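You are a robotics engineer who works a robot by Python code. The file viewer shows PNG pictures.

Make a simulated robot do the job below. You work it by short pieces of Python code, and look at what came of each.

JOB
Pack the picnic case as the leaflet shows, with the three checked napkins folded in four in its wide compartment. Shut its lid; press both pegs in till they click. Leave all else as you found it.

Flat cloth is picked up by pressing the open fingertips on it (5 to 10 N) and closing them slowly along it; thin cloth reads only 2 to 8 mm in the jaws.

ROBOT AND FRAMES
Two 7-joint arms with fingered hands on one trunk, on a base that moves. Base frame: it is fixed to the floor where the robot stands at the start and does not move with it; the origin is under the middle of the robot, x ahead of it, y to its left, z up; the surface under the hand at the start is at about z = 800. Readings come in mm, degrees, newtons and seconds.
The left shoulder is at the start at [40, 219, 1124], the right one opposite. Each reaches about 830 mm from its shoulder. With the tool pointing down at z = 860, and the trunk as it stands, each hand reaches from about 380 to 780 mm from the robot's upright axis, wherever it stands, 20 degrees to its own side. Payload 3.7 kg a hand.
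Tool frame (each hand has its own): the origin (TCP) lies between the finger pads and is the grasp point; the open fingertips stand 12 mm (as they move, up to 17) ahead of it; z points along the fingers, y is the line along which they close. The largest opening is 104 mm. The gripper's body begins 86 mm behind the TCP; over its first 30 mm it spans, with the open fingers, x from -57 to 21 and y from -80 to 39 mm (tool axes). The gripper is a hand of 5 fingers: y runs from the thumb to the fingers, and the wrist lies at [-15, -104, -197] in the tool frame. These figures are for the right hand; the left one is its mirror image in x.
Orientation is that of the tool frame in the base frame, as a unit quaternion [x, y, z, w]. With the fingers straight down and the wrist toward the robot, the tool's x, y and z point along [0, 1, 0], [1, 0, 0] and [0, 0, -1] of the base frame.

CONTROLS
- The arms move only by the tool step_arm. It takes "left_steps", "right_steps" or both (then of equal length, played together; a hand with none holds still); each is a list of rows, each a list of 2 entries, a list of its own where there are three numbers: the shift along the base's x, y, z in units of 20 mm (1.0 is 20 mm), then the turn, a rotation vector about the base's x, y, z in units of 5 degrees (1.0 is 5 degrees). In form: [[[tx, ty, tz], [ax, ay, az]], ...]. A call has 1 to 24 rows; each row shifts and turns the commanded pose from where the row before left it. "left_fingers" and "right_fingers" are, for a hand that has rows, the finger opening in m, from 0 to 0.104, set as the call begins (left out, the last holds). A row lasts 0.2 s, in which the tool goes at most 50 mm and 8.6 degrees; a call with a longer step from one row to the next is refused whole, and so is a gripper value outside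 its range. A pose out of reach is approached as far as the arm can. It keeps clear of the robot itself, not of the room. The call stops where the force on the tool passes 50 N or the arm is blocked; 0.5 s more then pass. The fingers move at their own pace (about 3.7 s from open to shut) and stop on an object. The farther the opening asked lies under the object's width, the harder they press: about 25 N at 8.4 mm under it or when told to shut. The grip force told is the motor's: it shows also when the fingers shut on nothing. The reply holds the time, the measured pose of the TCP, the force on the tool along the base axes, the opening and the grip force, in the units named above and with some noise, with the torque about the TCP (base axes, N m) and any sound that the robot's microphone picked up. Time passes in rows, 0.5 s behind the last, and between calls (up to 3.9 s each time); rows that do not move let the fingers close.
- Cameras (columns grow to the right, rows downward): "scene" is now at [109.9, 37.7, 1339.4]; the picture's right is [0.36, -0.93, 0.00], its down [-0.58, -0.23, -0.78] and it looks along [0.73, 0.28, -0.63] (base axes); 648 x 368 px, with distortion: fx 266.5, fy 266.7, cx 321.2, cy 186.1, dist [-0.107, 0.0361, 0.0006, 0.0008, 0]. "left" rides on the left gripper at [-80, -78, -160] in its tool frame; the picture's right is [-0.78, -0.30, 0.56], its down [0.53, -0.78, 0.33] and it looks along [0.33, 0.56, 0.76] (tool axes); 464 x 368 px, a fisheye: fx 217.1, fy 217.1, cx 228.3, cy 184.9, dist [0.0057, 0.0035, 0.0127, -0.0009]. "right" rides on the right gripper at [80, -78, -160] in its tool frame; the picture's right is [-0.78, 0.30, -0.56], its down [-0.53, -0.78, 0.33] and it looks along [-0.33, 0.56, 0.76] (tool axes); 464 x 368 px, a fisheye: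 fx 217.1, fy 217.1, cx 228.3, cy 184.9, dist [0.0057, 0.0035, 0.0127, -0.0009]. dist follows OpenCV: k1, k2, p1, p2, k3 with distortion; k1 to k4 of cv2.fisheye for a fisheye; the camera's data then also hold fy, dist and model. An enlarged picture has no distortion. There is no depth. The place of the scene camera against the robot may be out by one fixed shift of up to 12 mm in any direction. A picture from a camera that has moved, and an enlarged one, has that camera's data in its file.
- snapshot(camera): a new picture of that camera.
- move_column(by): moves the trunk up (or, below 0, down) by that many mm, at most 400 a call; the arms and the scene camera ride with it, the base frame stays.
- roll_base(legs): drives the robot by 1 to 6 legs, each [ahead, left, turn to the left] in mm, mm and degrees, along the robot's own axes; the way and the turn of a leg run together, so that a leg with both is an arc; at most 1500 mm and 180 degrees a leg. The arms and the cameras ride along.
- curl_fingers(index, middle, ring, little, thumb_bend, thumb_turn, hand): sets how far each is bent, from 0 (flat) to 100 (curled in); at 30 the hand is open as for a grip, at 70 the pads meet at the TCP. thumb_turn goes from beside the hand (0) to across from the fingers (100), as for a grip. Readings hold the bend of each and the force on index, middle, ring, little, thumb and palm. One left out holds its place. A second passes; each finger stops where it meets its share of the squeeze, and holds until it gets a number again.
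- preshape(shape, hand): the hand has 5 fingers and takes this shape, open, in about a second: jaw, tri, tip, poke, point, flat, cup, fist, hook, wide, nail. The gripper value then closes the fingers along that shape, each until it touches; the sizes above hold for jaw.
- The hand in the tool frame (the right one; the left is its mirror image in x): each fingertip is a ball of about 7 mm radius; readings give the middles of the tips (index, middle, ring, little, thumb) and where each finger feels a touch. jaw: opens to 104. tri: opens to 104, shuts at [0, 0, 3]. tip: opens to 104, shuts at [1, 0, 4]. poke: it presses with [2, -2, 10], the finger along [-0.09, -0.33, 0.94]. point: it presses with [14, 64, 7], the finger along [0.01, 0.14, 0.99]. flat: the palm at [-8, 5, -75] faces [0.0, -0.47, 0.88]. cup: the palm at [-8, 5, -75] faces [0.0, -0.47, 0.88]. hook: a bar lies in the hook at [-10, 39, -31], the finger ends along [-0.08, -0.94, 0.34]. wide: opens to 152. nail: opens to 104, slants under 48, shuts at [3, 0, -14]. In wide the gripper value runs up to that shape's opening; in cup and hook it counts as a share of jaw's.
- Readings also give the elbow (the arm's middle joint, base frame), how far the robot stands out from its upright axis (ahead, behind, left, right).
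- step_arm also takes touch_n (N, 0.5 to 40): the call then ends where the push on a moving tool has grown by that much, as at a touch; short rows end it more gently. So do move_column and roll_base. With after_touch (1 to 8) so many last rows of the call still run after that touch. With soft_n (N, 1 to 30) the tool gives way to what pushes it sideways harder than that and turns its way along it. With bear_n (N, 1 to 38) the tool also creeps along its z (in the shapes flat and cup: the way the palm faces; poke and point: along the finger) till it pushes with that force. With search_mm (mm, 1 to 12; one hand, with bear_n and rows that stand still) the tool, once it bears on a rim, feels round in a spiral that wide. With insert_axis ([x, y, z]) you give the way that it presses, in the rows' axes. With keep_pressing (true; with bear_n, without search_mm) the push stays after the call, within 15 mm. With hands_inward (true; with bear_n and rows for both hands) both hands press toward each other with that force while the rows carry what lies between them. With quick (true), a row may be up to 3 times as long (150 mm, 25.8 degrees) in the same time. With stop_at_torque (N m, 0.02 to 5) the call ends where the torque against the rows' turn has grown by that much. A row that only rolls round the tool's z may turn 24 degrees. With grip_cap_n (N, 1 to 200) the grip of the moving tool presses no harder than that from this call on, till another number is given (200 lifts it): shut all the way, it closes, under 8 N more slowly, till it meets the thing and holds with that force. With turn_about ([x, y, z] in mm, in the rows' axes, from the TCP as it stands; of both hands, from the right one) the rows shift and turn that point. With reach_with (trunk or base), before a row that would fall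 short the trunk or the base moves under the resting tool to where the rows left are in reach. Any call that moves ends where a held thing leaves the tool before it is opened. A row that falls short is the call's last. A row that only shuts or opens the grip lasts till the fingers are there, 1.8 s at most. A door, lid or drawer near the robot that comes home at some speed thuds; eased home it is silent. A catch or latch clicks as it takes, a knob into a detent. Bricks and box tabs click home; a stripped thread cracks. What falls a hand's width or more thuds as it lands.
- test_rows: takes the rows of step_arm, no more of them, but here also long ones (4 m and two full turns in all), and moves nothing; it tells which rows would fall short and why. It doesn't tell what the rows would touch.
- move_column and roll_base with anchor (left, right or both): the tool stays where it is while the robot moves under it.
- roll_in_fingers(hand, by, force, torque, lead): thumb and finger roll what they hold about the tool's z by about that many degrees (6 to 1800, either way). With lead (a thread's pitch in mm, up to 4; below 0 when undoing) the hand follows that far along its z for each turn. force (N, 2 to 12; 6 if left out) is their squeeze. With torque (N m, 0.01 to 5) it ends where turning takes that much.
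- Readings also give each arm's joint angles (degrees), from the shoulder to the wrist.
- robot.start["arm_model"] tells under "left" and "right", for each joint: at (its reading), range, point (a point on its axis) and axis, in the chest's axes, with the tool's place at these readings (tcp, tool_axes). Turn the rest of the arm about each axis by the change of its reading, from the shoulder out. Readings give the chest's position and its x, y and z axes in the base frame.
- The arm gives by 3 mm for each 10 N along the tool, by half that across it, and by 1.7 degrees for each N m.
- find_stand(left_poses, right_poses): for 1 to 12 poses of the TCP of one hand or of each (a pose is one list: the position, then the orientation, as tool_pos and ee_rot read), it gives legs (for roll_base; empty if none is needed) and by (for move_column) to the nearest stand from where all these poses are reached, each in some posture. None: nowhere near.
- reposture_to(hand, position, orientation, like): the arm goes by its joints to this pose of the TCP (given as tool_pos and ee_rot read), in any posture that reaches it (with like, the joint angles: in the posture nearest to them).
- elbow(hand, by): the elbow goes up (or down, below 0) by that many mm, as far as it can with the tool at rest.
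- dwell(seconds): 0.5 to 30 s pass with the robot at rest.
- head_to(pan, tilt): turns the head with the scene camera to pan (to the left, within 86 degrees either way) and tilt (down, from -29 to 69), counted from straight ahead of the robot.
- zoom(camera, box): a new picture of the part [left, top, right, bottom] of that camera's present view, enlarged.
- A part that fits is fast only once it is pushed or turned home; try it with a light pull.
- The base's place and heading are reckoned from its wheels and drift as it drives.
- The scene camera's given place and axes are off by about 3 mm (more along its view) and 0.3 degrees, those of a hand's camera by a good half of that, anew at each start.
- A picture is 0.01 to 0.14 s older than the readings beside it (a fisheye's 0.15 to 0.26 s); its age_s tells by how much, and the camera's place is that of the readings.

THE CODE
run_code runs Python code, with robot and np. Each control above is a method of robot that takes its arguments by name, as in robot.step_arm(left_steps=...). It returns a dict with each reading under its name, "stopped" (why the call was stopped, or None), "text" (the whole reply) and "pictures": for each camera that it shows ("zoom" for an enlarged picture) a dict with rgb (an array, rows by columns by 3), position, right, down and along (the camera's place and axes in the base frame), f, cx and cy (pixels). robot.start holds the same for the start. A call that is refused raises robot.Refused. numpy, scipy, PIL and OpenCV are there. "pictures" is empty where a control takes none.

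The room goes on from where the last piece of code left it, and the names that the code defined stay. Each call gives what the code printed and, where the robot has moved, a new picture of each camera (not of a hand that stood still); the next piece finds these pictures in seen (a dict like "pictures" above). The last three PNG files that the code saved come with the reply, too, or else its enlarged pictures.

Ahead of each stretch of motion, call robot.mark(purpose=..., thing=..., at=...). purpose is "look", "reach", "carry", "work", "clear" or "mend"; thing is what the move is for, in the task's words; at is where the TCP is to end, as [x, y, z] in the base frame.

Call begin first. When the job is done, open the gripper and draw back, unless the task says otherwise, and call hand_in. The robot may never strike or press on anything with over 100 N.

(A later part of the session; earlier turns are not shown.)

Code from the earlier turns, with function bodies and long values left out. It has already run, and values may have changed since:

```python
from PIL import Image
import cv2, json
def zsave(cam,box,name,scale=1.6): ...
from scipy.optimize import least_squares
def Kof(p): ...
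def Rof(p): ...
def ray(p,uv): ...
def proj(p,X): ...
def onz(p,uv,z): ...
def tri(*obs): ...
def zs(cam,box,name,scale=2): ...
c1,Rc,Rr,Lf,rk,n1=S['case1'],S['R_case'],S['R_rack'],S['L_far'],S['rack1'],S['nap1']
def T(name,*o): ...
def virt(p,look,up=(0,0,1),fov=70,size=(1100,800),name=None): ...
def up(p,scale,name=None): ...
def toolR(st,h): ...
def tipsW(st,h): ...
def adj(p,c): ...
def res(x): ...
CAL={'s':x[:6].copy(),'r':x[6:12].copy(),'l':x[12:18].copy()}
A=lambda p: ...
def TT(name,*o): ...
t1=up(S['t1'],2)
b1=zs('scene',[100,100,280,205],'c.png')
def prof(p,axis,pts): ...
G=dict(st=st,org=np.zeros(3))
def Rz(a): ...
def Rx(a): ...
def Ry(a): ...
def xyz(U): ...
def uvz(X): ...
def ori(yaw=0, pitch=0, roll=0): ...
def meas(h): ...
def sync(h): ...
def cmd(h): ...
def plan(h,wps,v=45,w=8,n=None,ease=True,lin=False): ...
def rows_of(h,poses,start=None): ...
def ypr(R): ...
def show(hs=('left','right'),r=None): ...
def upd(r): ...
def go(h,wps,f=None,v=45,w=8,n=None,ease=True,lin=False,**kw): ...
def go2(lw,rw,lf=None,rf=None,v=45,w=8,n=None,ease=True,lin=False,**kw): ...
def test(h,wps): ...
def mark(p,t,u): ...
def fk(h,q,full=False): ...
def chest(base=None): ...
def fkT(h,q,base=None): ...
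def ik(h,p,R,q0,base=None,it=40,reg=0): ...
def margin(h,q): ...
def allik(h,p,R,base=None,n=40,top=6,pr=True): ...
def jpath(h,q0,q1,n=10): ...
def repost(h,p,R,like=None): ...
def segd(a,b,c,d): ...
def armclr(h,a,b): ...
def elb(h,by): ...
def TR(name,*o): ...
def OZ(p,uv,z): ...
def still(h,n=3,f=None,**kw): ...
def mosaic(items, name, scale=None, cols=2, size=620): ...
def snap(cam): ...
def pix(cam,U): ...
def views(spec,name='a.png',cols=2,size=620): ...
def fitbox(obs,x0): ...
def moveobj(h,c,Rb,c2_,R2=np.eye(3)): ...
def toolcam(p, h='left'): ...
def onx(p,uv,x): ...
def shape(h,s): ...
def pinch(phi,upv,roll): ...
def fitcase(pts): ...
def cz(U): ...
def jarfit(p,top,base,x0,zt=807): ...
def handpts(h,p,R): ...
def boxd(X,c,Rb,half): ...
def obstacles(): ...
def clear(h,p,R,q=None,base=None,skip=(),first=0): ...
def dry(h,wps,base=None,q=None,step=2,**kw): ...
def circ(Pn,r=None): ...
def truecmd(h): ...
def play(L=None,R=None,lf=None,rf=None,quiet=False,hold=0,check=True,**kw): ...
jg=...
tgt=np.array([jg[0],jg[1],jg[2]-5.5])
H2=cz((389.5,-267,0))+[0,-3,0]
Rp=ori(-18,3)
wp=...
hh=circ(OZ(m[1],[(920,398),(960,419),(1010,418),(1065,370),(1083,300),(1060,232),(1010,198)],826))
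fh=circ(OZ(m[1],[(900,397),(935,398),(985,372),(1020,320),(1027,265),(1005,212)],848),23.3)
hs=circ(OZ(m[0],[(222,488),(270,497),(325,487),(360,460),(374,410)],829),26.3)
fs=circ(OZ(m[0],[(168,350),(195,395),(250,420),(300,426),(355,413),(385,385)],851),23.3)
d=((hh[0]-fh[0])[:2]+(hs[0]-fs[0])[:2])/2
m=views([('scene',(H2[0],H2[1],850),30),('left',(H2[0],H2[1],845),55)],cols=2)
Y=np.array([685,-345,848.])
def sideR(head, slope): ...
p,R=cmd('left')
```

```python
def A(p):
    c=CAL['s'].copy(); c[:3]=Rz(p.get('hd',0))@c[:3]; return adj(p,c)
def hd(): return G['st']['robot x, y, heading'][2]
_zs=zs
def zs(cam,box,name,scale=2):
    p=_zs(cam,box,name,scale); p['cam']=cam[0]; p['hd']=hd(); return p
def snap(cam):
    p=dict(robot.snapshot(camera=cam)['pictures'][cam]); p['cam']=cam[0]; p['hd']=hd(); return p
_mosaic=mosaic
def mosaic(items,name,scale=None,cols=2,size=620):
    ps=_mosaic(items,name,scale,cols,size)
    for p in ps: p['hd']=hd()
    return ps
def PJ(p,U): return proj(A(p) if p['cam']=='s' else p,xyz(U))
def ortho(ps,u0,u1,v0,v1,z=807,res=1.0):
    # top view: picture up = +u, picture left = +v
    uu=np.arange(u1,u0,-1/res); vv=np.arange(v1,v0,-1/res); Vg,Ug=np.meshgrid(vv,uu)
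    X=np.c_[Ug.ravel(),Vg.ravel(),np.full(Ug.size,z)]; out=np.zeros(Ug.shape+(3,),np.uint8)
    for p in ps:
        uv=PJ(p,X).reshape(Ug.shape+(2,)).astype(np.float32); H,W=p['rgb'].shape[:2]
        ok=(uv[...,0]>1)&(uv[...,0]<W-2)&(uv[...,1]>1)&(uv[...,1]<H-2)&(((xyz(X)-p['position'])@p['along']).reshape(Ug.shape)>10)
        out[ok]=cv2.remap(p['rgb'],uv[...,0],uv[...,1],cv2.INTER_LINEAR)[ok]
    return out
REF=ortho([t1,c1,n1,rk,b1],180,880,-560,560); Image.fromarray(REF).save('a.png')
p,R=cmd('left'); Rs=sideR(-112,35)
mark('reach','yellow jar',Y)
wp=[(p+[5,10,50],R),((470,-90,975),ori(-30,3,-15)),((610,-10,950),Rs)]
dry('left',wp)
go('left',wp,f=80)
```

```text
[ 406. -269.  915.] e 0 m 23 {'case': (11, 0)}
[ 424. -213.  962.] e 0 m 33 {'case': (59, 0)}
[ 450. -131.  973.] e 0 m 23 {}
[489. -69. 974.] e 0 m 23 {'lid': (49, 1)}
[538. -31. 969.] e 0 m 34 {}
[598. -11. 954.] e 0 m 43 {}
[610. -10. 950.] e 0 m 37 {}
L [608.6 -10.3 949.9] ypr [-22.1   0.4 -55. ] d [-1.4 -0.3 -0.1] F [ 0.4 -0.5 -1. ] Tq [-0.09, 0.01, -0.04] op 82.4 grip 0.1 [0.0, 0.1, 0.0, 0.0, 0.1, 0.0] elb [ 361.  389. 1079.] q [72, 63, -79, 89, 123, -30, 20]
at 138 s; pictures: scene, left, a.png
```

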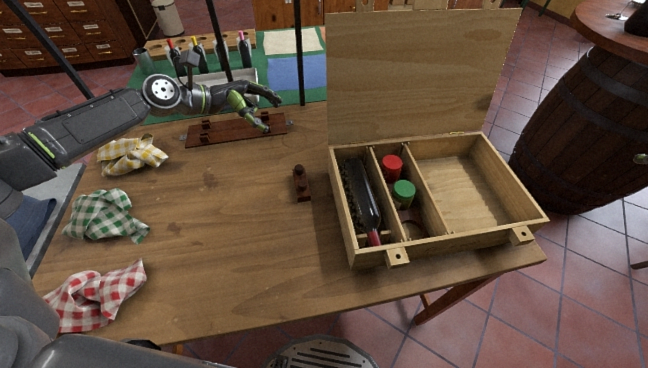

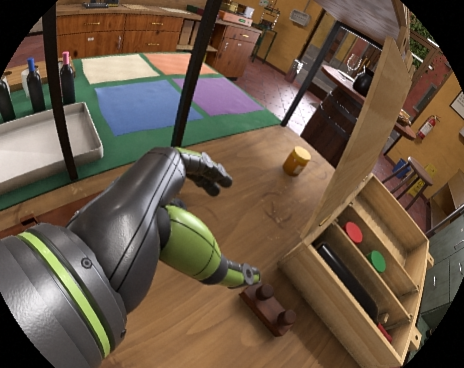

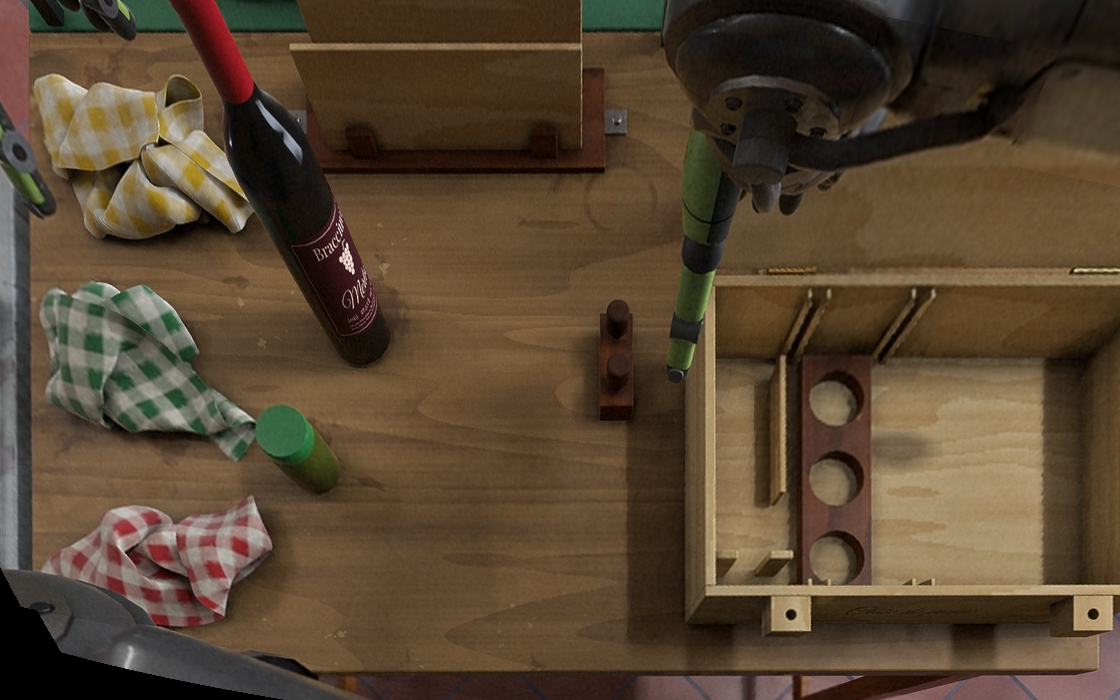

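```python
refs=[zs('scene',b,None) for b in ([0,110,330,300],[150,100,340,210],[130,190,360,322],[150,250,380,368])]
REF=ortho(refs,180,880,-560,560); Image.fromarray(REF).save('b.png')
yv=views([('left',Y,30)],'c.png',cols=1,size=600)[0]
def basepose(): x=G['st']['robot x, y, heading']; p=uvz([x[0],x[1],0]); return p[0],p[1],x[2]-np.degrees(np.arctan2(G['RT'][1,0],G['RT'][0,0]))
def legto(u,v,hdg):
    u0,v0,h0=basepose(); t=hdg-h0; d=Rz(-(h0+t/2))@np.array([u-u0,v-v0,0]); k=1/np.sinc(np.radians(t)/2/np.pi)
    return [float(d[0]*k),float(d[1]*k),float(t)]
def roll(legs,**kw):
    r=upd(robot.roll_base(legs=legs,**kw)); sync('left');sync('right'); print('base',np.round(basepose(),1),G['st']['stands out']); return r
print(legto(8,45,-66))
roll([legto(8,45,-66)],anchor='left'); show()
upd(robot.head_to(pan=55,tilt=45));
```

```text
[-27.56223680477565, 35.81876194238444, -44.5]
base [  3.1  44.9 -67.5] [470.0, 370.0, 630.0, 570.0]
L [606.7 -23.4 950. ] ypr [-23.6   0.2 -55.2] d [0. 0. 0.] F [-0.3  0.4 -0.4] Tq [-0.07, -0.04, 0.03] op 82.4 grip 0.0 [0.0, 0.0, 0.0, 0.0, 0.0, 0.0] elb [ 381.  365. 1153.] q [80, 131, -102, 112, 156, -22, -10]
R [-247.8 -500.1 1030.2] ypr [-60.8  25.3  -0.1] d [0. 0. 0.] F [-0.7  0.7  0.4] Tq [-0.06, -0.03, 0.02] op 103.9 grip 0.1 [0.0, 0.1, 0.0, 0.1, 0.0, 0.0] elb [-469. -139. 1002.] q [-28, 62, 57, 124, 77, -62, 5]
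at 147 s; pictures: scene, right, left, b.png, c.png
```

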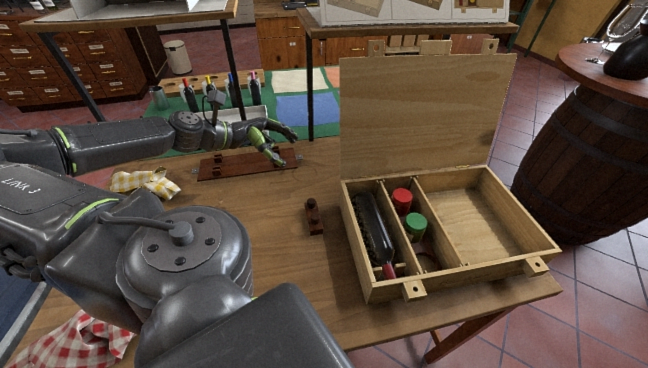

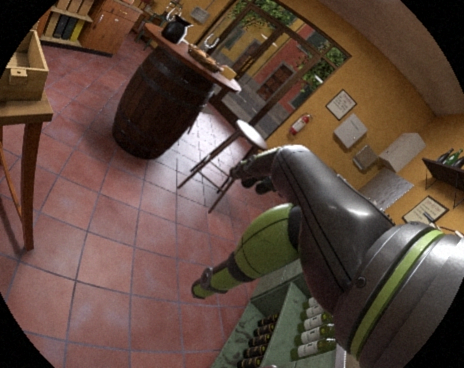

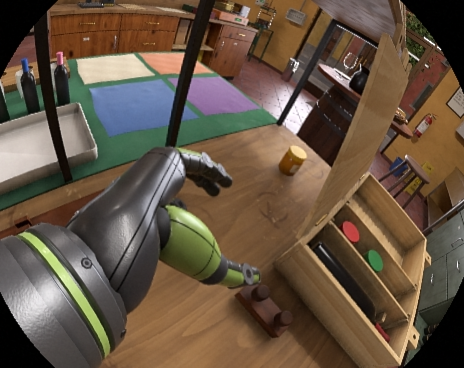

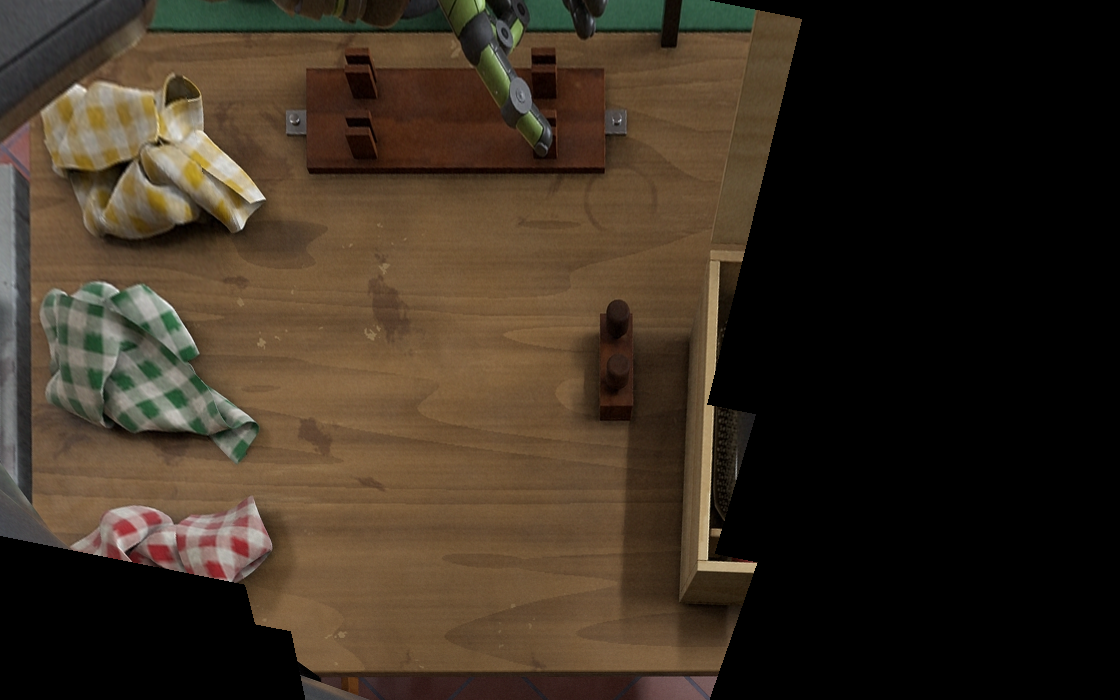

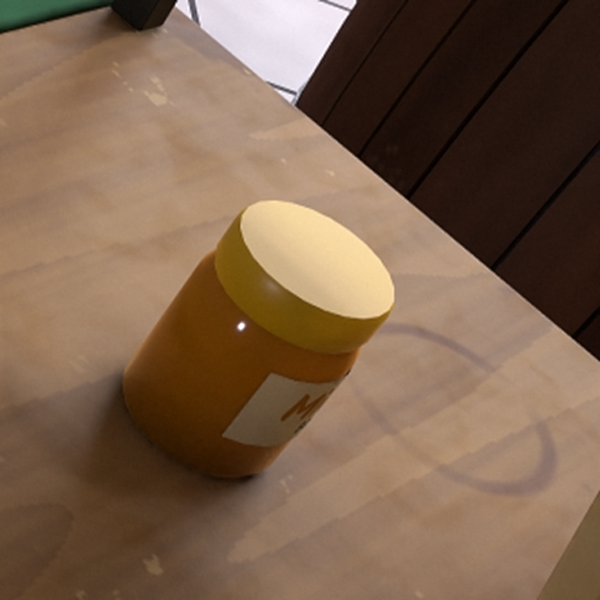

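```python
def hp(im):
    g=cv2.cvtColor(im,cv2.COLOR_RGB2GRAY).astype(np.float32)+1; g=np.log(g)
    return cv2.GaussianBlur(g,(0,0),1.0)-cv2.GaussianBlur(g,(0,0),8)
LM=[(612,177),(545,190),(537,297),(445,245),(396,188),(245,218),(657,15),(680,-60),(708,-40),(757,-57),(757,264),(708,250),(228,152),(225,30),(598,325),(462,-42),(470,130)]
def register(ps,apply=True,w=22,s=28,name=None):
    O=ortho(ps,180,880,-560,560); 
    if name: Image.fromarray(O).save(name)
    a_,b_=hp(REF),hp(O); src=[];dst=[]
    for u_,v_ in LM:
        r_,c_=880-u_,560-v_
        t=a_[r_-w:r_+w,c_-w:c_+w]; r0,r1=r_-w-s,min(r_+w+s,700); I=b_[r0:r1,c_-w-s:c_+w+s]
        if t.shape!=(2*w,2*w): continue
        M=cv2.matchTemplate(I,t,cv2.TM_CCOEFF_NORMED); _,mx,_,(x,y)=cv2.minMaxLoc(M)
        if mx>.6 and 0<x<M.shape[1]-1 and 0<y<M.shape[0]-1:
            dx=.5*(M[y,x-1]-M[y,x+1])/(M[y,x-1]-2*mx+M[y,x+1]); dy=.5*(M[y-1,x]-M[y+1,x])/(M[y-1,x]-2*mx+M[y+1,x])
            src.append((u_,v_)); dst.append((u_-(y+dy-s),v_-(x+dx-s)))
    src,dst=np.array(src,float),np.array(dst)
    f=lambda x:(src@Rz(x[2])[:2,:2].T+x[:2]-dst).ravel()
    so=least_squares(f,np.r_[np.median(dst-src,0),0],loss='cauchy',f_scale=1.5); x=so.x
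    print('n',len(src),'shift',x.round(2).tolist(),'res',np.linalg.norm(f(x).reshape(-1,2),axis=1).round(1),'raw',(dst-src).round(1).tolist())
    if apply: G['org']=G['org']+G['RT']@np.array([x[0],x[1],0]); G['RT']=G['RT']@Rz(x[2])
    return x
ps=[zs('scene',b,None) for b in ([150,130,400,275],[230,210,450,340])]
register(ps,name='a.png')
cs=zs('scene',[330,150,580,320],'b.png')
show(['left'])
print(jarfit(yv,[(240,220),(262,270),(320,312),(370,318),(394,293),(365,243),(290,203),(260,202)],[(125,385),(135,420),(190,466),(235,477),(262,470)],(685,-345)))
```

```text
n 8 shift [0.56, -1.74, -0.75] res [0.1 0.3 0.5 0.1 0.6 0.1 0.2 1. ] raw [[2.8, -9.6], [0.6, -10.0], [-0.2, -10.2], [0.0, -11.0], [0.2, -12.1], [4.0, -11.7], [3.9, -10.8], [-0.9, -8.2]]
L [606.4 -13.8 950. ] ypr [-22.8   0.2 -55.2] d [-0.  -0.1  0. ] F [-0.3  0.4 -0.2] Tq [-0.04, -0.03, 0.04] op 82.4 grip 0.1 [0.0, 0.1, 0.0, 0.1, 0.0, 0.0] elb [ 376.  371. 1153.] q [80, 131, -102, 112, 156, -22, -10]
jar [ 689.3 -332.   867.6   22.4   22.9] [-0.   0.1  0.7 -0.8 -0.4  0.5  0.  -0.  -0.5  0.1  0.1 -0.1  0.4 -0. ]
[ 689.3 -332.   867.6   22.4   22.9]
at 147 s; pictures: a.png, b.png
```

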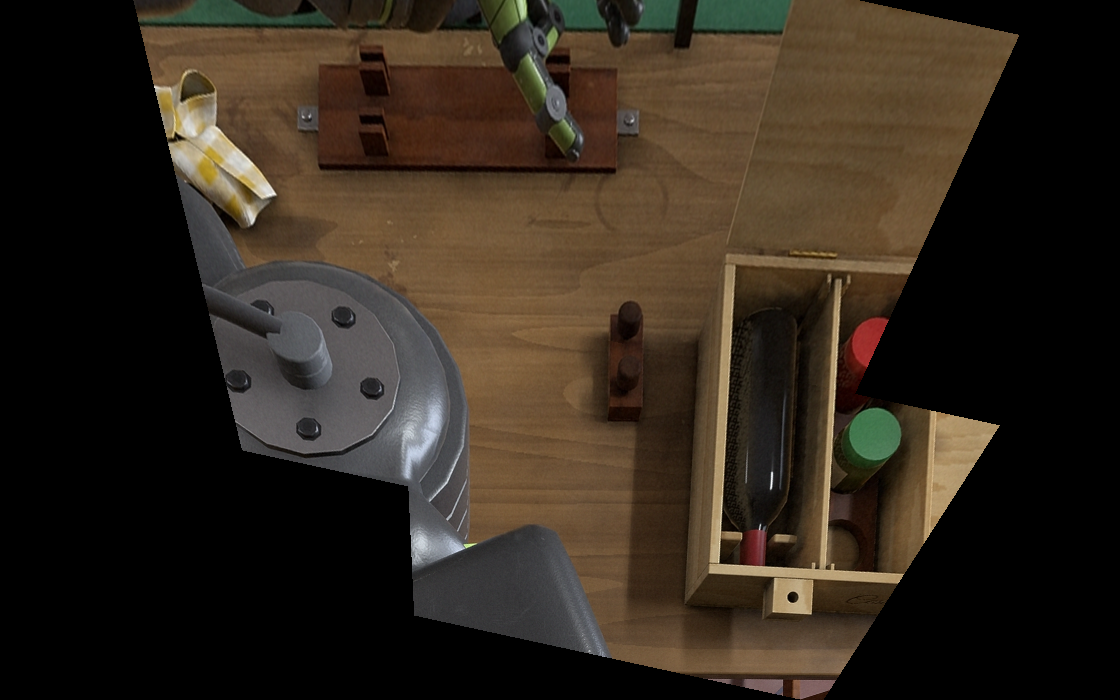

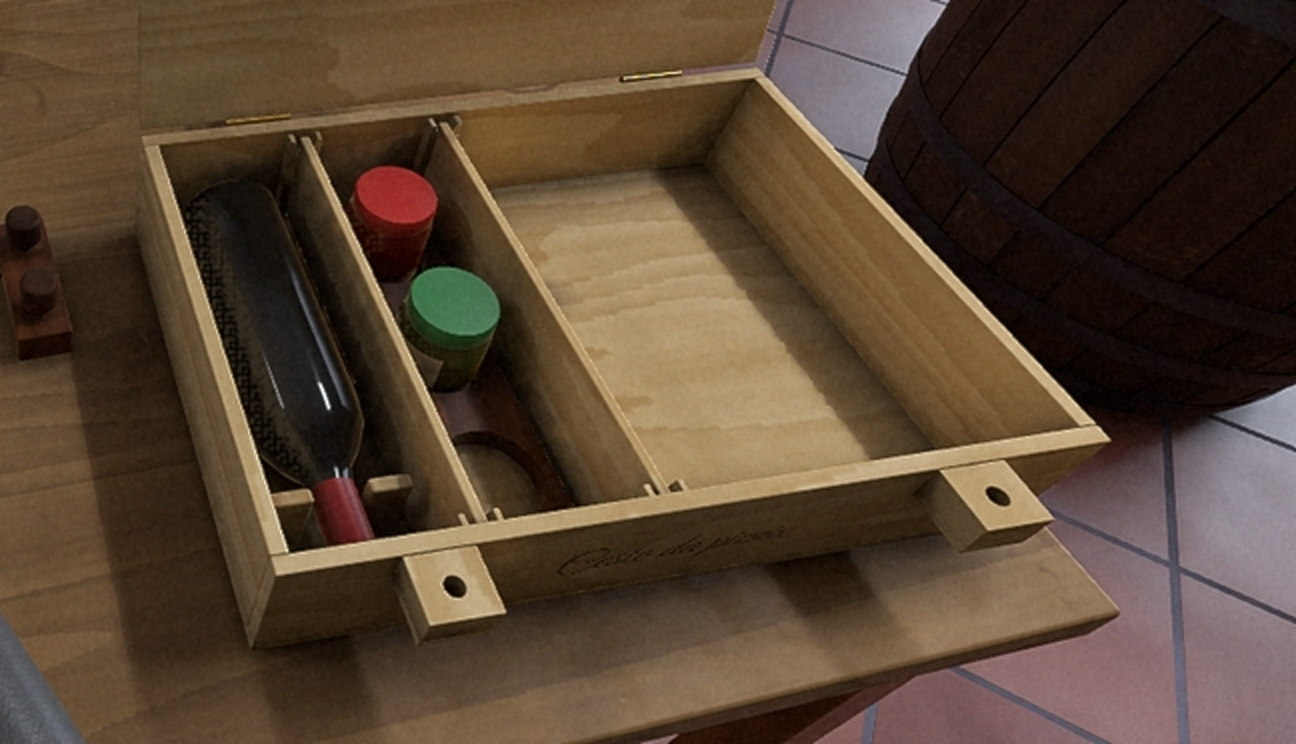

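```python
Rs=sideR(-120,28); Y=np.array([685,-344,848.])
wp=[((670,-70,930),sideR(-115,32)),((708,-160,900),Rs),(Y-Rs[:,2]*62,Rs)]
dry('left',wp+[(Y,Rs)],step=1,skip=('table',))
go('left',wp[:2],v=35)
print(clear('left',*meas('left'),G['st']['left_joint angles']))
```

```text
[623. -24. 946.] e 0 m 7 {}
[656. -53. 936.] e 0 m 5 {}
[681. -87. 924.] e 0 m 1 {}
[ 700. -125.  910.] e 0 m 0 {'p1': (59, 3)}
[ 708. -167.  898.] e 14 m 0 {'p1': (44, 6)}
[ 711. -211.  892.] e 31 m 0 {'p1': (48, 6)}
[ 712. -256.  886.] e 0 m 3 {}
[ 712. -299.  876.] e 0 m 11 {}
[ 694. -334.  856.] e 0 m 14 {'lid': (56, 19)}
[ 685. -344.  848.] e 0 m 14 {'lid': (46, 19)}
['left hand would fall short: row 7 (row 7: joint 3, 5 at its end (1 is at the shoulder); short by 11.0 mm and 1.0 degrees; another posture of the arm reaches the last pose; with reach_with the robot looks for a place from which the rows are in reach)'] of 7
Traceback (most recent call last):
  File "code64", line 5, in <module>
    go('left',wp[:2],v=35)
    ~~^^^^^^^^^^^^^^^^^^^^
  File "code13", line 78, in go
    return play(L=p,lf=f,**kw) if h=='left' else play(R=p,rf=f,**kw)
           ~~~~^^^^^^^^^^^^^^^
  File "code57", line 16, in play
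    print([l for l in t['text'].split('\n') if 'fall short' in l],'of',len(idx)); raise RuntimeError('would fall short')
                                                                                  ^^^^^^^^^^^^^^^^^^^^^^^^^^^^^^^^^^^^^^
RuntimeError: would fall short
at 147 s; pictures: scene
```

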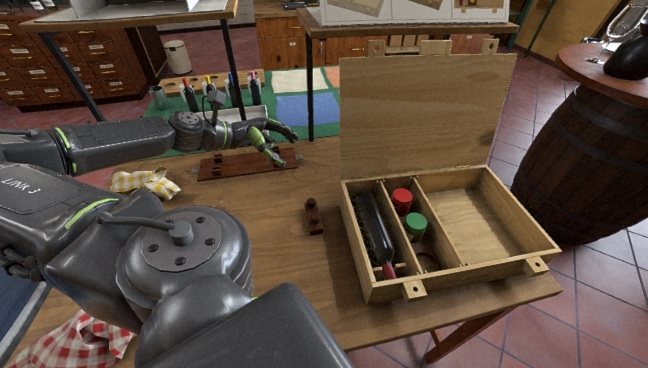

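```python
for (h1,s1),(h2,s2),(h3,s3) in [((-105,42),(-105,40),(-118,35)),((-100,45),(-100,42),(-115,35)),((-100,45),(-100,45),(-122,38))]:
    Rs=sideR(h3,s3)
    wp=[((665,-70,935),sideR(h1,s1)),((700,-170,910),sideR(h2,s2)),(Y-Rs[:,2]*62,Rs),(Y,Rs)]
    print(h3,s3); q=dry('left',wp,step=2,skip=('table',)); print(q.round())
    ps=plan('left',wp); print(robot.test_rows(left_steps=rows_of('left',ps))['text'].split('\n')[0])
```

```text
-118 35
[622. -25. 947.] e 0 m 8 {}
[676. -91. 929.] e 0 m 10 {}
[ 700. -173.  909.] e 0 m 9 {'lid': (36, 11)}
[ 708. -260.  894.] e 10 m 0 {'lid': (40, 11)}
[ 693. -335.  858.] e 77 m 0 {'lid': (-1, 20)}
[ 685. -344.  848.] e 86 m 0 {'lid': (12, 19), 'shelfR': (57, 17)}
[-66. 127.  11.  66.  91.  27.  97.]
every row is in reach
-115 35
[622. -24. 947.] e 0 m 9 {}
[674. -86. 931.] e 0 m 6 {}
[ 700. -169.  910.] e 0 m 0 {'lid': (24, 11)}
[ 706. -257.  895.] e 1 m 0 {'lid': (30, 11)}
[ 692. -334.  858.] e 51 m 0 {'lid': (20, 19)}
[ 685. -344.  848.] e 68 m 0 {'lid': (14, 19)}
[-66. 124.  17.  69.  93.  21.  91.]
every row is in reach
-122 38
[621. -24. 947.] e 0 m 9 {}
[668. -75. 934.] e 0 m 6 {}
[ 697. -153.  914.] e 0 m 1 {'lid': (27, 11)}
[ 708. -238.  900.] e 0 m 2 {'lid': (27, 11)}
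[ 707. -318.  877.] e 52 m 0 {'lid': (23, 20)}
[ 685. -344.  848.] e 84 m 0 {'lid': (-5, 20), 'shelfR': (59, 18)}
[-66. 118.  33.  73. 164.  -4.  -3.]
every row is in reach
at 147 s; pictures: scene
```

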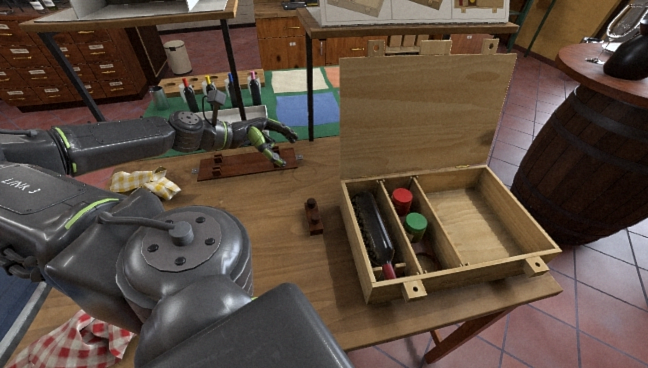

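```python
Rs=sideR(-118,33)
wp=[((668,-70,935),sideR(-107,42)),((708,-175,908),sideR(-108,38)),(Y-Rs[:,2]*62,Rs)]
go('left',wp[:2],v=35)
print(clear('left',*meas('left'),G['st']['left_joint angles']))
```

```text
L [ 708.7 -175.9  906.8] ypr [-17.6  -0.4 -51.9] d [ 0.7 -0.9 -1.2] F [-0.3  0.9 -0.2] Tq [-0.08, -0.03, 0.02] op 82.4 grip 0.0 [0.1, 0.0, 0.0, 0.1, 0.1, 0.1] elb [ 507.  232. 1139.] q [52, 97, -77, 90, 132, -6, 25]
{'lid': (49, 11)}
at 148 s; pictures: scene, left
```

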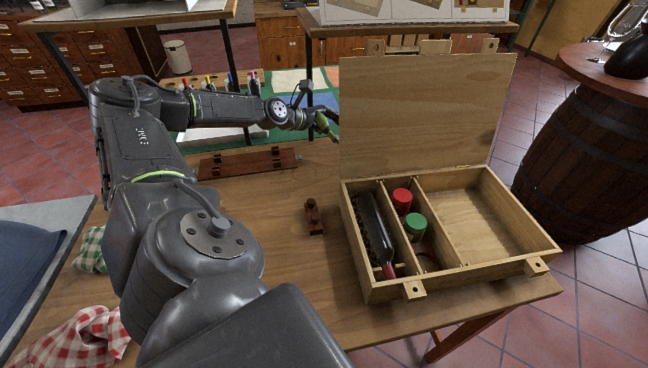

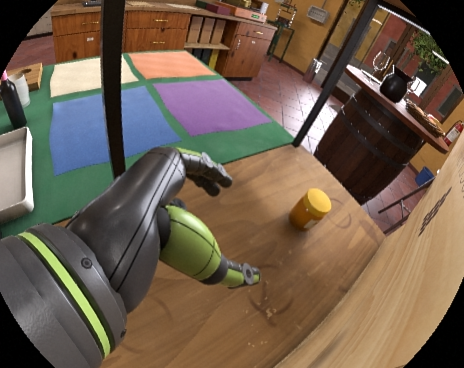

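```python
go('left',wp[2:],v=28,w=4)
print(clear('left',*meas('left'),G['st']['left_joint angles']))
yv=views([('left',Y-[0,0,8],55)],'a.png',cols=1,size=700)[0]
```

```text
L [ 709.3 -299.8  881.4] ypr [-28.   -0.2 -57.1] d [-0.1 -1.7 -0.4] F [-0.3  0.6 -0.6] Tq [-0.11, -0.02, 0.04] op 82.4 grip 0.0 [0.0, 0.1, 0.0, 0.0, 0.1, 0.0] elb [ 529.  128. 1060.] q [51, 73, -65, 65, 143, -20, 4]
{'table': (49, 4)}
at 150 s; pictures: scene, left, a.png
```

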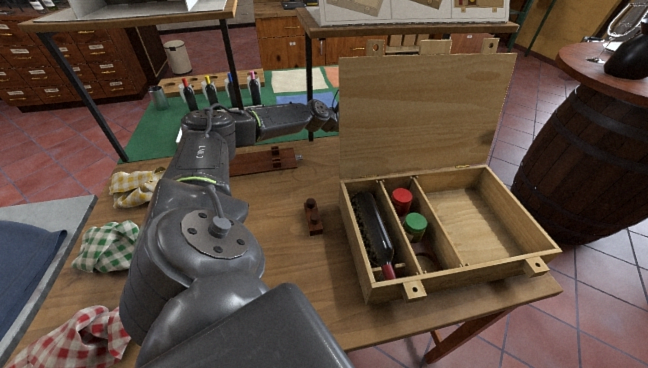

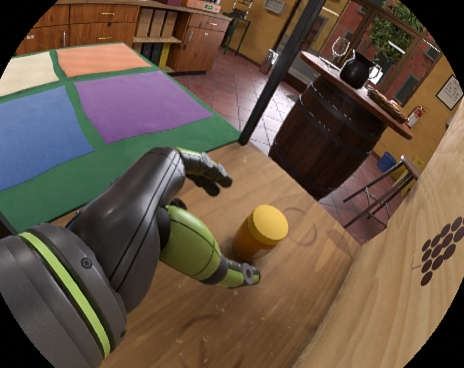

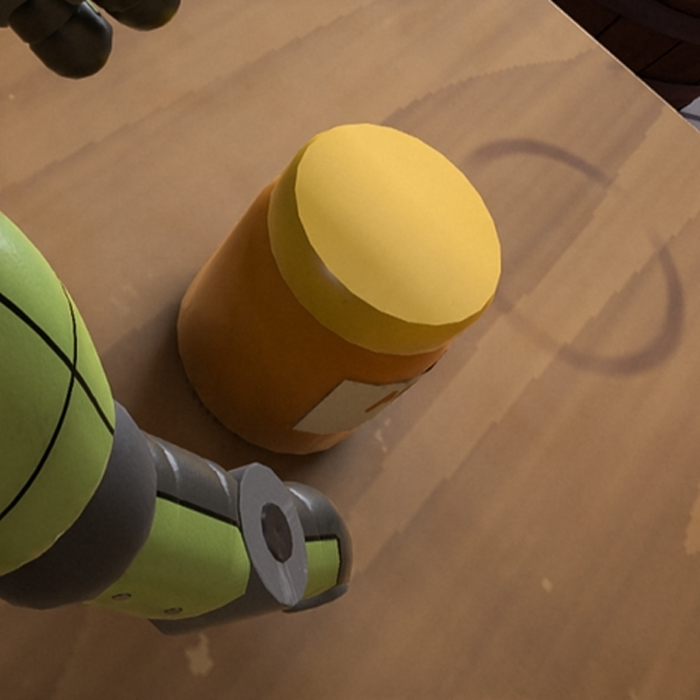

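```python
jy=jarfit(yv,[(296,180),(320,137),(365,124),(440,155),(490,215),(501,265),(480,312),(435,324),(360,295),(310,235)],[(178,325),(190,380),(235,435),(290,454),(330,447)],(685,-345))
Yg=np.array([jy[0],jy[1],846.])-Rs[:,2]*2.5
assert np.linalg.norm(Yg-Y)<14
go('left',[Yg-Rs[:,2]*30,Yg],v=14,f=72)
print(clear('left',*meas('left'),G['st']['left_joint angles']))
still('left',3,f=0,grip_cap_n=16); print(G['st']['left_fingertips'])
```

```text
jar [ 687.4 -350.8  867.5   21.7   22.8] [ 0.4  0.2  0.2 -0.4 -0.1 -0.1  0.1 -0.2 -0.4 -0.3  0.1 -0.4  0.1  0.2
  0.6  0.6]
L [ 688.8 -350.7  846.4] ypr [-28.   -0.2 -57. ] d [ 0.4 -1.8 -1. ] F [-0.1  0.7 -0.3] Tq [-0.06, -0.01, 0.02] op 74.9 grip 0.2 [0.0, 0.0, 0.0, 0.0, 0.0, 0.0] elb [ 525.   86. 1034.] q [52, 64, -67, 60, 139, -16, 5]
{'lid': (33, 19), 'table': (14, 4)}
L [ 689.  -350.4  846.8] ypr [-28.   -0.2 -57. ] d [ 0.6 -1.4 -0.6] F [0.4 0.2 0.1] Tq [-0.08, 0.01, 0.02] op 40.5 grip 15.9 [9.0, 5.5, 0.0, 0.0, 14.3, 0.0] elb [ 525.   86. 1034.] q [52, 64, -67, 60, 139, -16, 6]
[[-9.0, 27.4, 4.2], [8.7, 28.0, 3.0], [25.7, -6.6, -63.3], [36.4, -6.8, -69.1], [-0.1, -29.5, 3.0]]
at 154 s; pictures: scene, left
```

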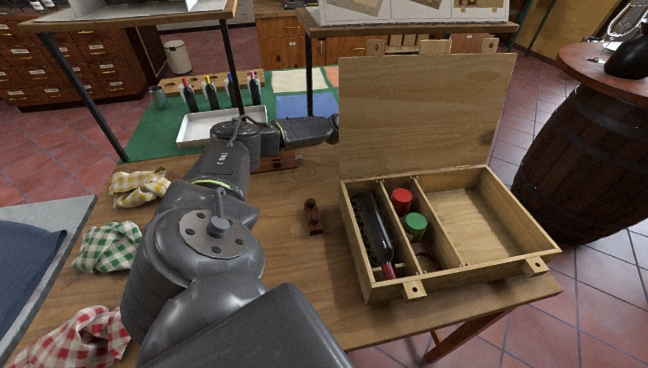

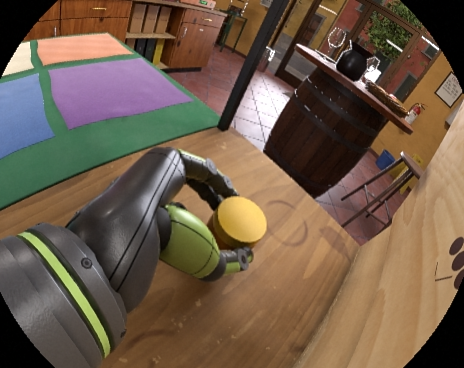

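```python
Sp=np.array([630,0,0.]); Rs2=sideR(-98,33); H3=cz((313,-267,0))+[0,-2,0]
p,R=cmd('left')
wpo=[(p+[12,22,28],R),((708,-250,895),sideR(-112,36)),((700,-150,905),sideR(-105,38)),((660,-40,895),sideR(-100,35)),(Sp+[0,0,868],Rs2),(Sp+[0,0,848],Rs2)]
dry('left',wpo,step=2,skip=('table',))
for yaw in (-28,-40,-140):
    test('left',wpo+[(Sp+[0,0,862],ori(-20,0)),(Sp+[0,0,950],ori(-25,0)),((480,-50,970),ori(yaw)),((380,-180,970),ori(yaw)),((H3[0],H3[1],960),ori(yaw)),((H3[0],H3[1],866),ori(yaw))])
```

```text
[ 695. -339.  864.] e 0 m 25 {'lid': (43, 19)}
[ 708. -267.  892.] e 0 m 30 {'lid': (41, 11)}
[ 703. -178.  904.] e 0 m 35 {'lid': (44, 11)}
[684. -91. 902.] e 0 m 29 {}
[642. -15. 885.] e 0 m 18 {}
[630.   0. 848.] e 0 m 12 {'pegs': (52, 2)}
left left hand would fall short: row 9, 10, 11, 12 (row 9: joint 4 at its end (1 is at the shoulder); short by 41.0 mm and 1.0 degrees; another posture of the arm reaches the last pose; with reach_with the robot looks for a place from which the rows are in reach)
left fingertips at the last pose, as now bent (base frame): [[428.0, -146.0, 861.0], [432.0, -129.0, 862.0], [400.0, -109.0, 929.0], [400.0, -98.0, 934.0], [374.0, -130.0, 862.0]]
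left left hand would fall short: row 9, 10, 11, 12 (row 9: joint 4 at its end (1 is at the shoulder); short by 32.0 mm and 3.0 degrees; another posture of the arm reaches the last pose; with reach_with the robot looks for a place from which the rows are in reach)
left fingertips at the last pose, as now bent (base frame): [[425.0, -151.0, 861.0], [432.0, -135.0, 862.0], [405.0, -109.0, 929.0], [408.0, -98.0, 934.0], [375.0, -125.0, 862.0]]
left every row is in reach
left fingertips at the last pose, as now bent (base frame): [[382.0, -153.0, 861.0], [397.0, -163.0, 862.0], [427.0, -141.0, 929.0], [438.0, -145.0, 934.0], [417.0, -109.0, 862.0]]
at 154 s; pictures: scene
```

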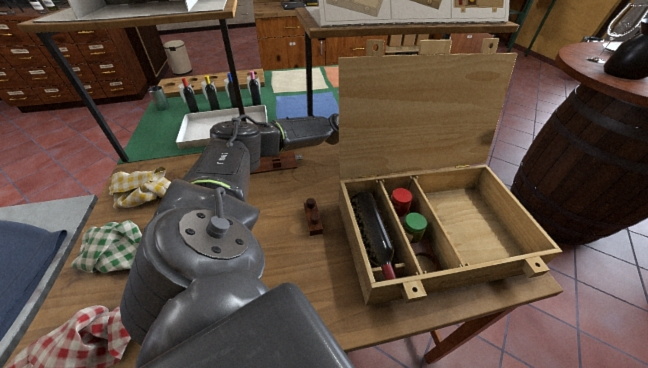

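```python
mark('carry','yellow jar',Sp+[0,0,846])
wpo[-1]=(Sp+[0,0,857],Rs2)
go('left',wpo[:1],v=18,ease=False)
assert G['st']['left_opening']>35
go('left',wpo[1:],v=36)
p,R=cmd('left')
go('left',[p+[0,0,-16]],v=3,ease=False,touch_n=3)
yv=views([('left',Sp+[0,0,840],60),('scene',Sp+[0,0,840],30)],'a.png')
```

```text
L [ 700.5 -327.2  874.6] ypr [-28.   -0.2 -57. ] d [ 0.2 -0.3 -0.8] F [-0.4  0.5 -2.1] Tq [-0.08, -0.03, 0.04] op 40.5 grip 15.8 [8.6, 5.9, 0.1, 0.0, 14.7, 0.1] elb [ 530.  108. 1052.] q [54, 69, -67, 63, 138, -18, 8]
L [629.8   0.8 856. ] ypr [ -7.7  -0.4 -56.9] d [-0.2  0.8 -1. ] F [-0.4  1.2 -1.9] Tq [-0.08, -0.04, 0.0] op 40.5 grip 16.2 [8.9, 5.2, 0.1, 0.1, 14.5, 0.1] elb [ 357.  375. 1063.] q [104, 135, -126, 110, 123, -9, 13]
>> stopped in row 5 (left hand): the force on the tool changed by as much as was asked; the commanded pose now lies on the row's line, as far along as the tool got | stopped in row 5 (left hand): the force on the tool changed by as much as was asked; the commanded pose now lies on the row's line, as far along as the tool got
L [630.4   0.2 848. ] ypr [ -7.7  -0.4 -56.9] d [0. 0. 0.] F [-0.4  1.7 -0.6] Tq [-0.08, -0.04, -0.02] op 40.9 grip 16.3 [8.7, 5.9, 0.0, 0.1, 15.5, 0.0] elb [ 356.  374. 1055.] q [106, 135, -128, 109, 123, -9, 12]
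at 160 s; pictures: scene, left, a.png
```

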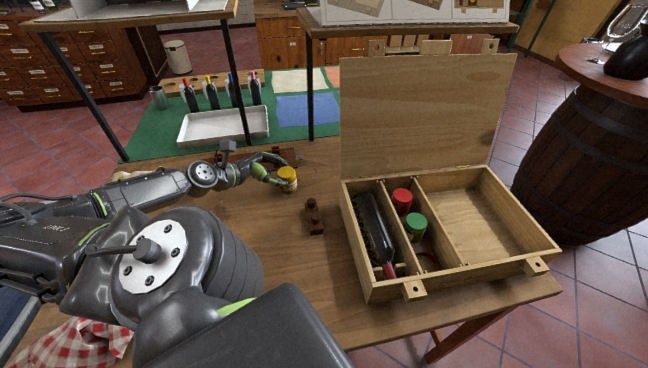

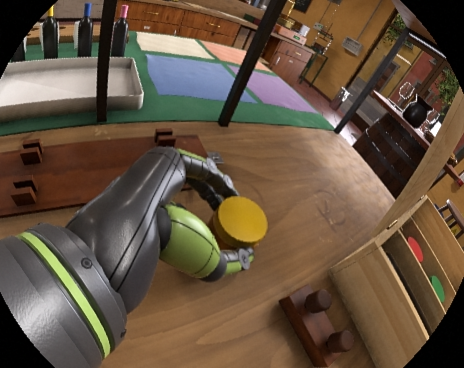

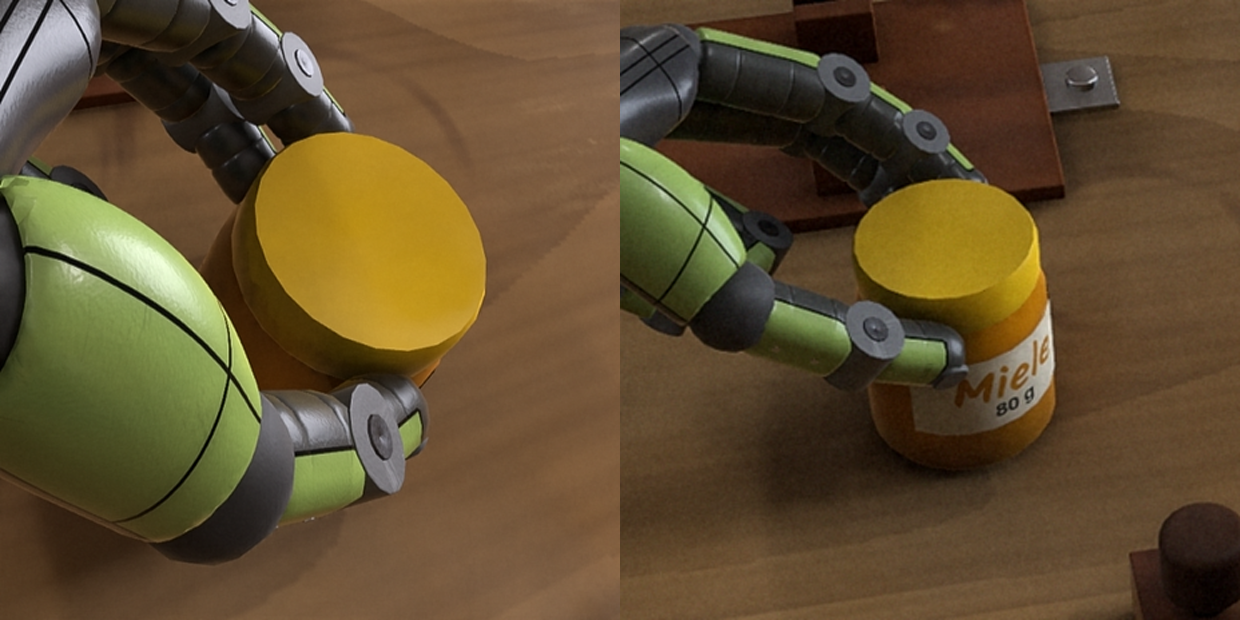

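```python
top=[(256,210),(285,150),(330,133),(410,155),(470,215),(486,275),(465,330),(410,351),(335,335),(275,275)]
for z in (868,870): print(circ(OZ(yv[0],top,z)))
cy=circ(OZ(yv[0],top,869))[0]
p,R=cmd('left')
mark('reach','yellow jar',(cy[0],cy[1],863))
still('left',2,f=74,quiet=True)
Rt=ori(-30,3)
go('left',[((cy[0],cy[1]+2,866),ori(-12,0,-42)),((cy[0],cy[1],874),ori(-22,2,-15)),((cy[0],cy[1],873),Rt)],v=12,w=7)
print(clear('left',*meas('left'),G['st']['left_joint angles']))
yv=views([('left',Sp+[0,0,850],55),('scene',Sp+[0,0,850],30)],'a.png')
```

```text
(array([624.8,   0.4,  21.7]), array([-0.1,  0.1,  0.3, -0.2, -0.1, -0. ,  0.3, -0.2,  0.2, -0.2]))
(array([624. ,   1.9,  21.3]), array([-0.1,  0.1,  0.3, -0.2, -0.1, -0. ,  0.2, -0.1,  0.2, -0.2]))
L [624.4   0.3 872.5] ypr [-30.2   3.    0. ] d [ 0.  -0.8 -0.5] F [ 0.   0.3 -0.1] Tq [-0.05, -0.01, -0.01] op 74.7 grip 0.0 [0.0, 0.0, 0.0, 0.0, 0.1, 0.0] elb [ 451.  114. 1343.] q [-16, 140, -55, 125, 154, 25, -3]
{'table': (50, 0)}
at 165 s; pictures: scene, left, a.png
```

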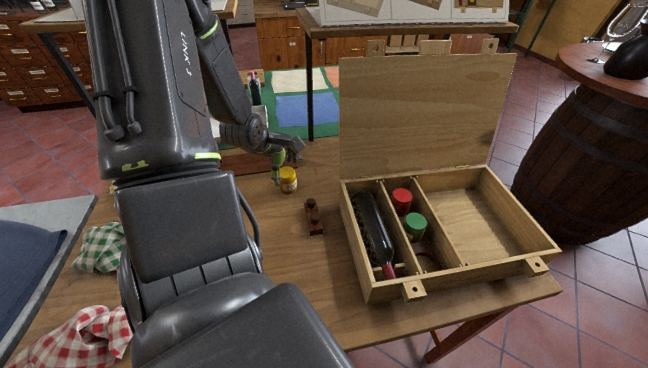

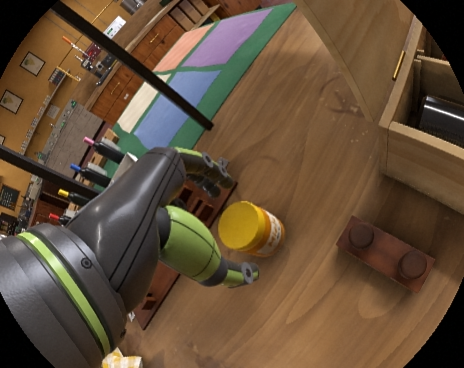

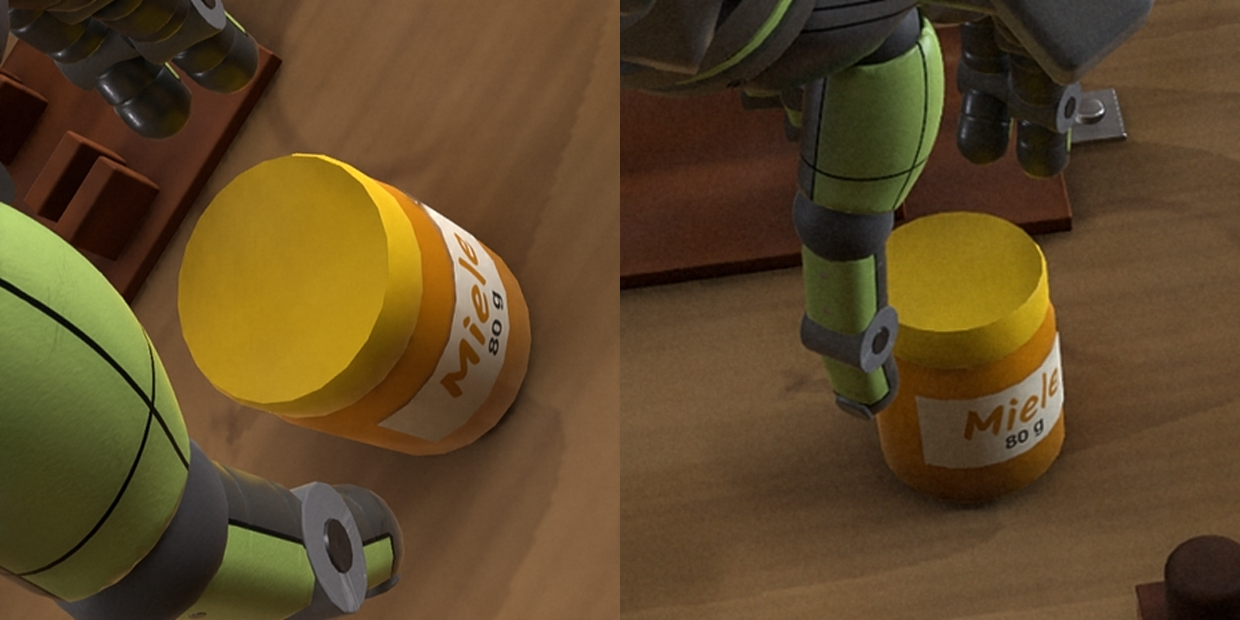

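```python
jy=jarfit(yv[0],[(178,300),(200,370),(260,402),(330,380),(380,310),(388,250),(360,180),(295,154),(220,190)],[(420,455),(455,450),(505,415),(530,350),(523,295)],(625,0))
J=np.array([jy[0],jy[1],jy[2]-5.5])
for yaw,via in ((-28,[(570,-40,965),(480,-150,972)]),(-140,[(560,-30,965),(450,-130,972)])):
    ps=plan('left',[(J,Rt),J+[0,0,40],(via[0],ori((yaw-60)/3,3)),(via[1],ori((2*yaw-30)/3,3)),((H3[0]+10,H3[1]+5,962),ori(yaw,3)),(H3[0],H3[1],930),(H3[0],H3[1],866)])
    print(len(ps),robot.test_rows(left_steps=rows_of('left',ps))['text'].split('\n')[0])
allik('left',(H3[0],H3[1],866),ori(-28,3));
```

```text
jar [622.8  -2.2 868.4  21.8  22.9] [-0.3  0.  -0.2 -0.2 -0.1 -0.1  0.2  0.1  0.   0.5  0.2 -0.  -0.2  0.1
  0.5]
14 left hand would fall short: row 3, 4, 5, 6, 7, 8, 9, 10, 11 (row 3: joint 2, 5 at its end (1 is at the shoulder); short by 30.0 mm and 0.0 degrees; another posture of the arm reaches the last pose; with reach_with the robot looks for a place from which the rows are in reach)
19 every row is in reach
   [113, 29, -130, 129, -120, 85, -38] m 15 elb [ 452.  -95. 1225.] wr [ 234. -198. 1057.]
   [92, 39, -107, 129, 51, -103, 129] m 12 elb [ 489.  -70. 1127.] wr [ 234. -198. 1057.]
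   [85, 40, -100, 129, -133, 107, -54] m 8 elb [ 492.  -64. 1101.] wr [ 234. -198. 1057.]
   [12, -20, -12, 129, -49, -105, 20] m 3 elb [146. -23. 839.] wr [ 234. -198. 1057.]
   [75, 40, -88, 129, 42, -113, 119] m 2 elb [ 490.  -54. 1058.] wr [ 234. -198. 1057.]
   [15, -9, -18, 129, 139, 114, -150] m 1 elb [206. -17. 828.] wr [ 234. -198. 1057.]
at 165 s; pictures: scene
```

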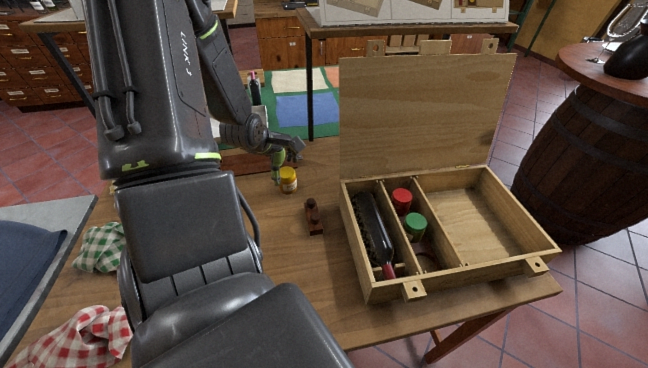

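```python
Rt=ori(-36,9); J=np.array([jy[0],jy[1],jy[2]-10])-Rt@[0,0,3.5]; print(J)
Rp=ori(-150,9)
wp=[((570,-20,955),ori(-66,9)),((450,-130,972),ori(-115,9)),((H3[0]+12,H3[1]+8,962),ori(-146,9)),((H3[0],H3[1],930),Rp),((H3[0],H3[1],903),Rp)]
ps=plan('left',[(J,Rt),J+[0,0,25]]+wp+[(H3[0],H3[1],866)]); t=robot.test_rows(left_steps=rows_of('left',ps))['text'].split('\n')[0]; print(t)
assert 'every' in t
go('left',[(J,Rt)],v=8,w=4,f=62,quiet=True)
still('left',3,f=0,grip_cap_n=16); print(G['st']['left_fingertips'])
p,R=cmd('left')
mark('carry','yellow jar',(H3[0],H3[1],867))
go('left',[p+[0,0,25]],v=12,ease=False)
assert G['st']['left_opening']>35
go('left',wp[:2],v=40)
print(clear('left',*meas('left'),G['st']['left_joint angles']))
```

```text
[622.4  -1.9 861.9]
every row is in reach
L [622.7  -3.5 861.6] ypr [-36.2   9.2   0. ] d [ 0.3 -1.6 -0.3] F [ 0.1 -0.3  0.9] Tq [-0.01, -0.02, 0.0] op 39.4 grip 11.1 [6.1, 5.0, 0.1, 0.0, 10.4, 0.1] elb [ 465.  138. 1323.] q [-13, 134, -58, 126, 147, 34, -6]
[[-9.1, 25.6, 4.1], [8.7, 28.6, 3.4], [24.5, -6.3, -63.8], [35.3, -6.9, -69.0], [0.3, -27.4, 3.2]]
L [622.2  -3.1 886.8] ypr [-36.2   9.2  -0.1] d [-0.1 -1.2 -0.1] F [-0.4  0.5 -1.1] Tq [-0.03, -0.02, -0.01] op 38.2 grip 16.1 [7.0, 6.1, 0.1, 0.1, 13.9, 0.1] elb [ 446.  142. 1344.] q [-9, 138, -60, 127, 145, 31, -4]
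L [ 450.2 -130.7  971.7] ypr [-115.1    9.1   -0.2] d [ 0.2 -0.7 -0.3] F [-0.2  0.2 -1.6] Tq [-0.01, -0.01, 0.02] op 37.8 grip 16.0 [7.8, 5.9, 0.0, 0.0, 14.2, 0.0] elb [ 480.  274. 1162.] q [65, 106, -64, 124, 125, -49, -41]
{}
at 173 s; pictures: scene, left
```

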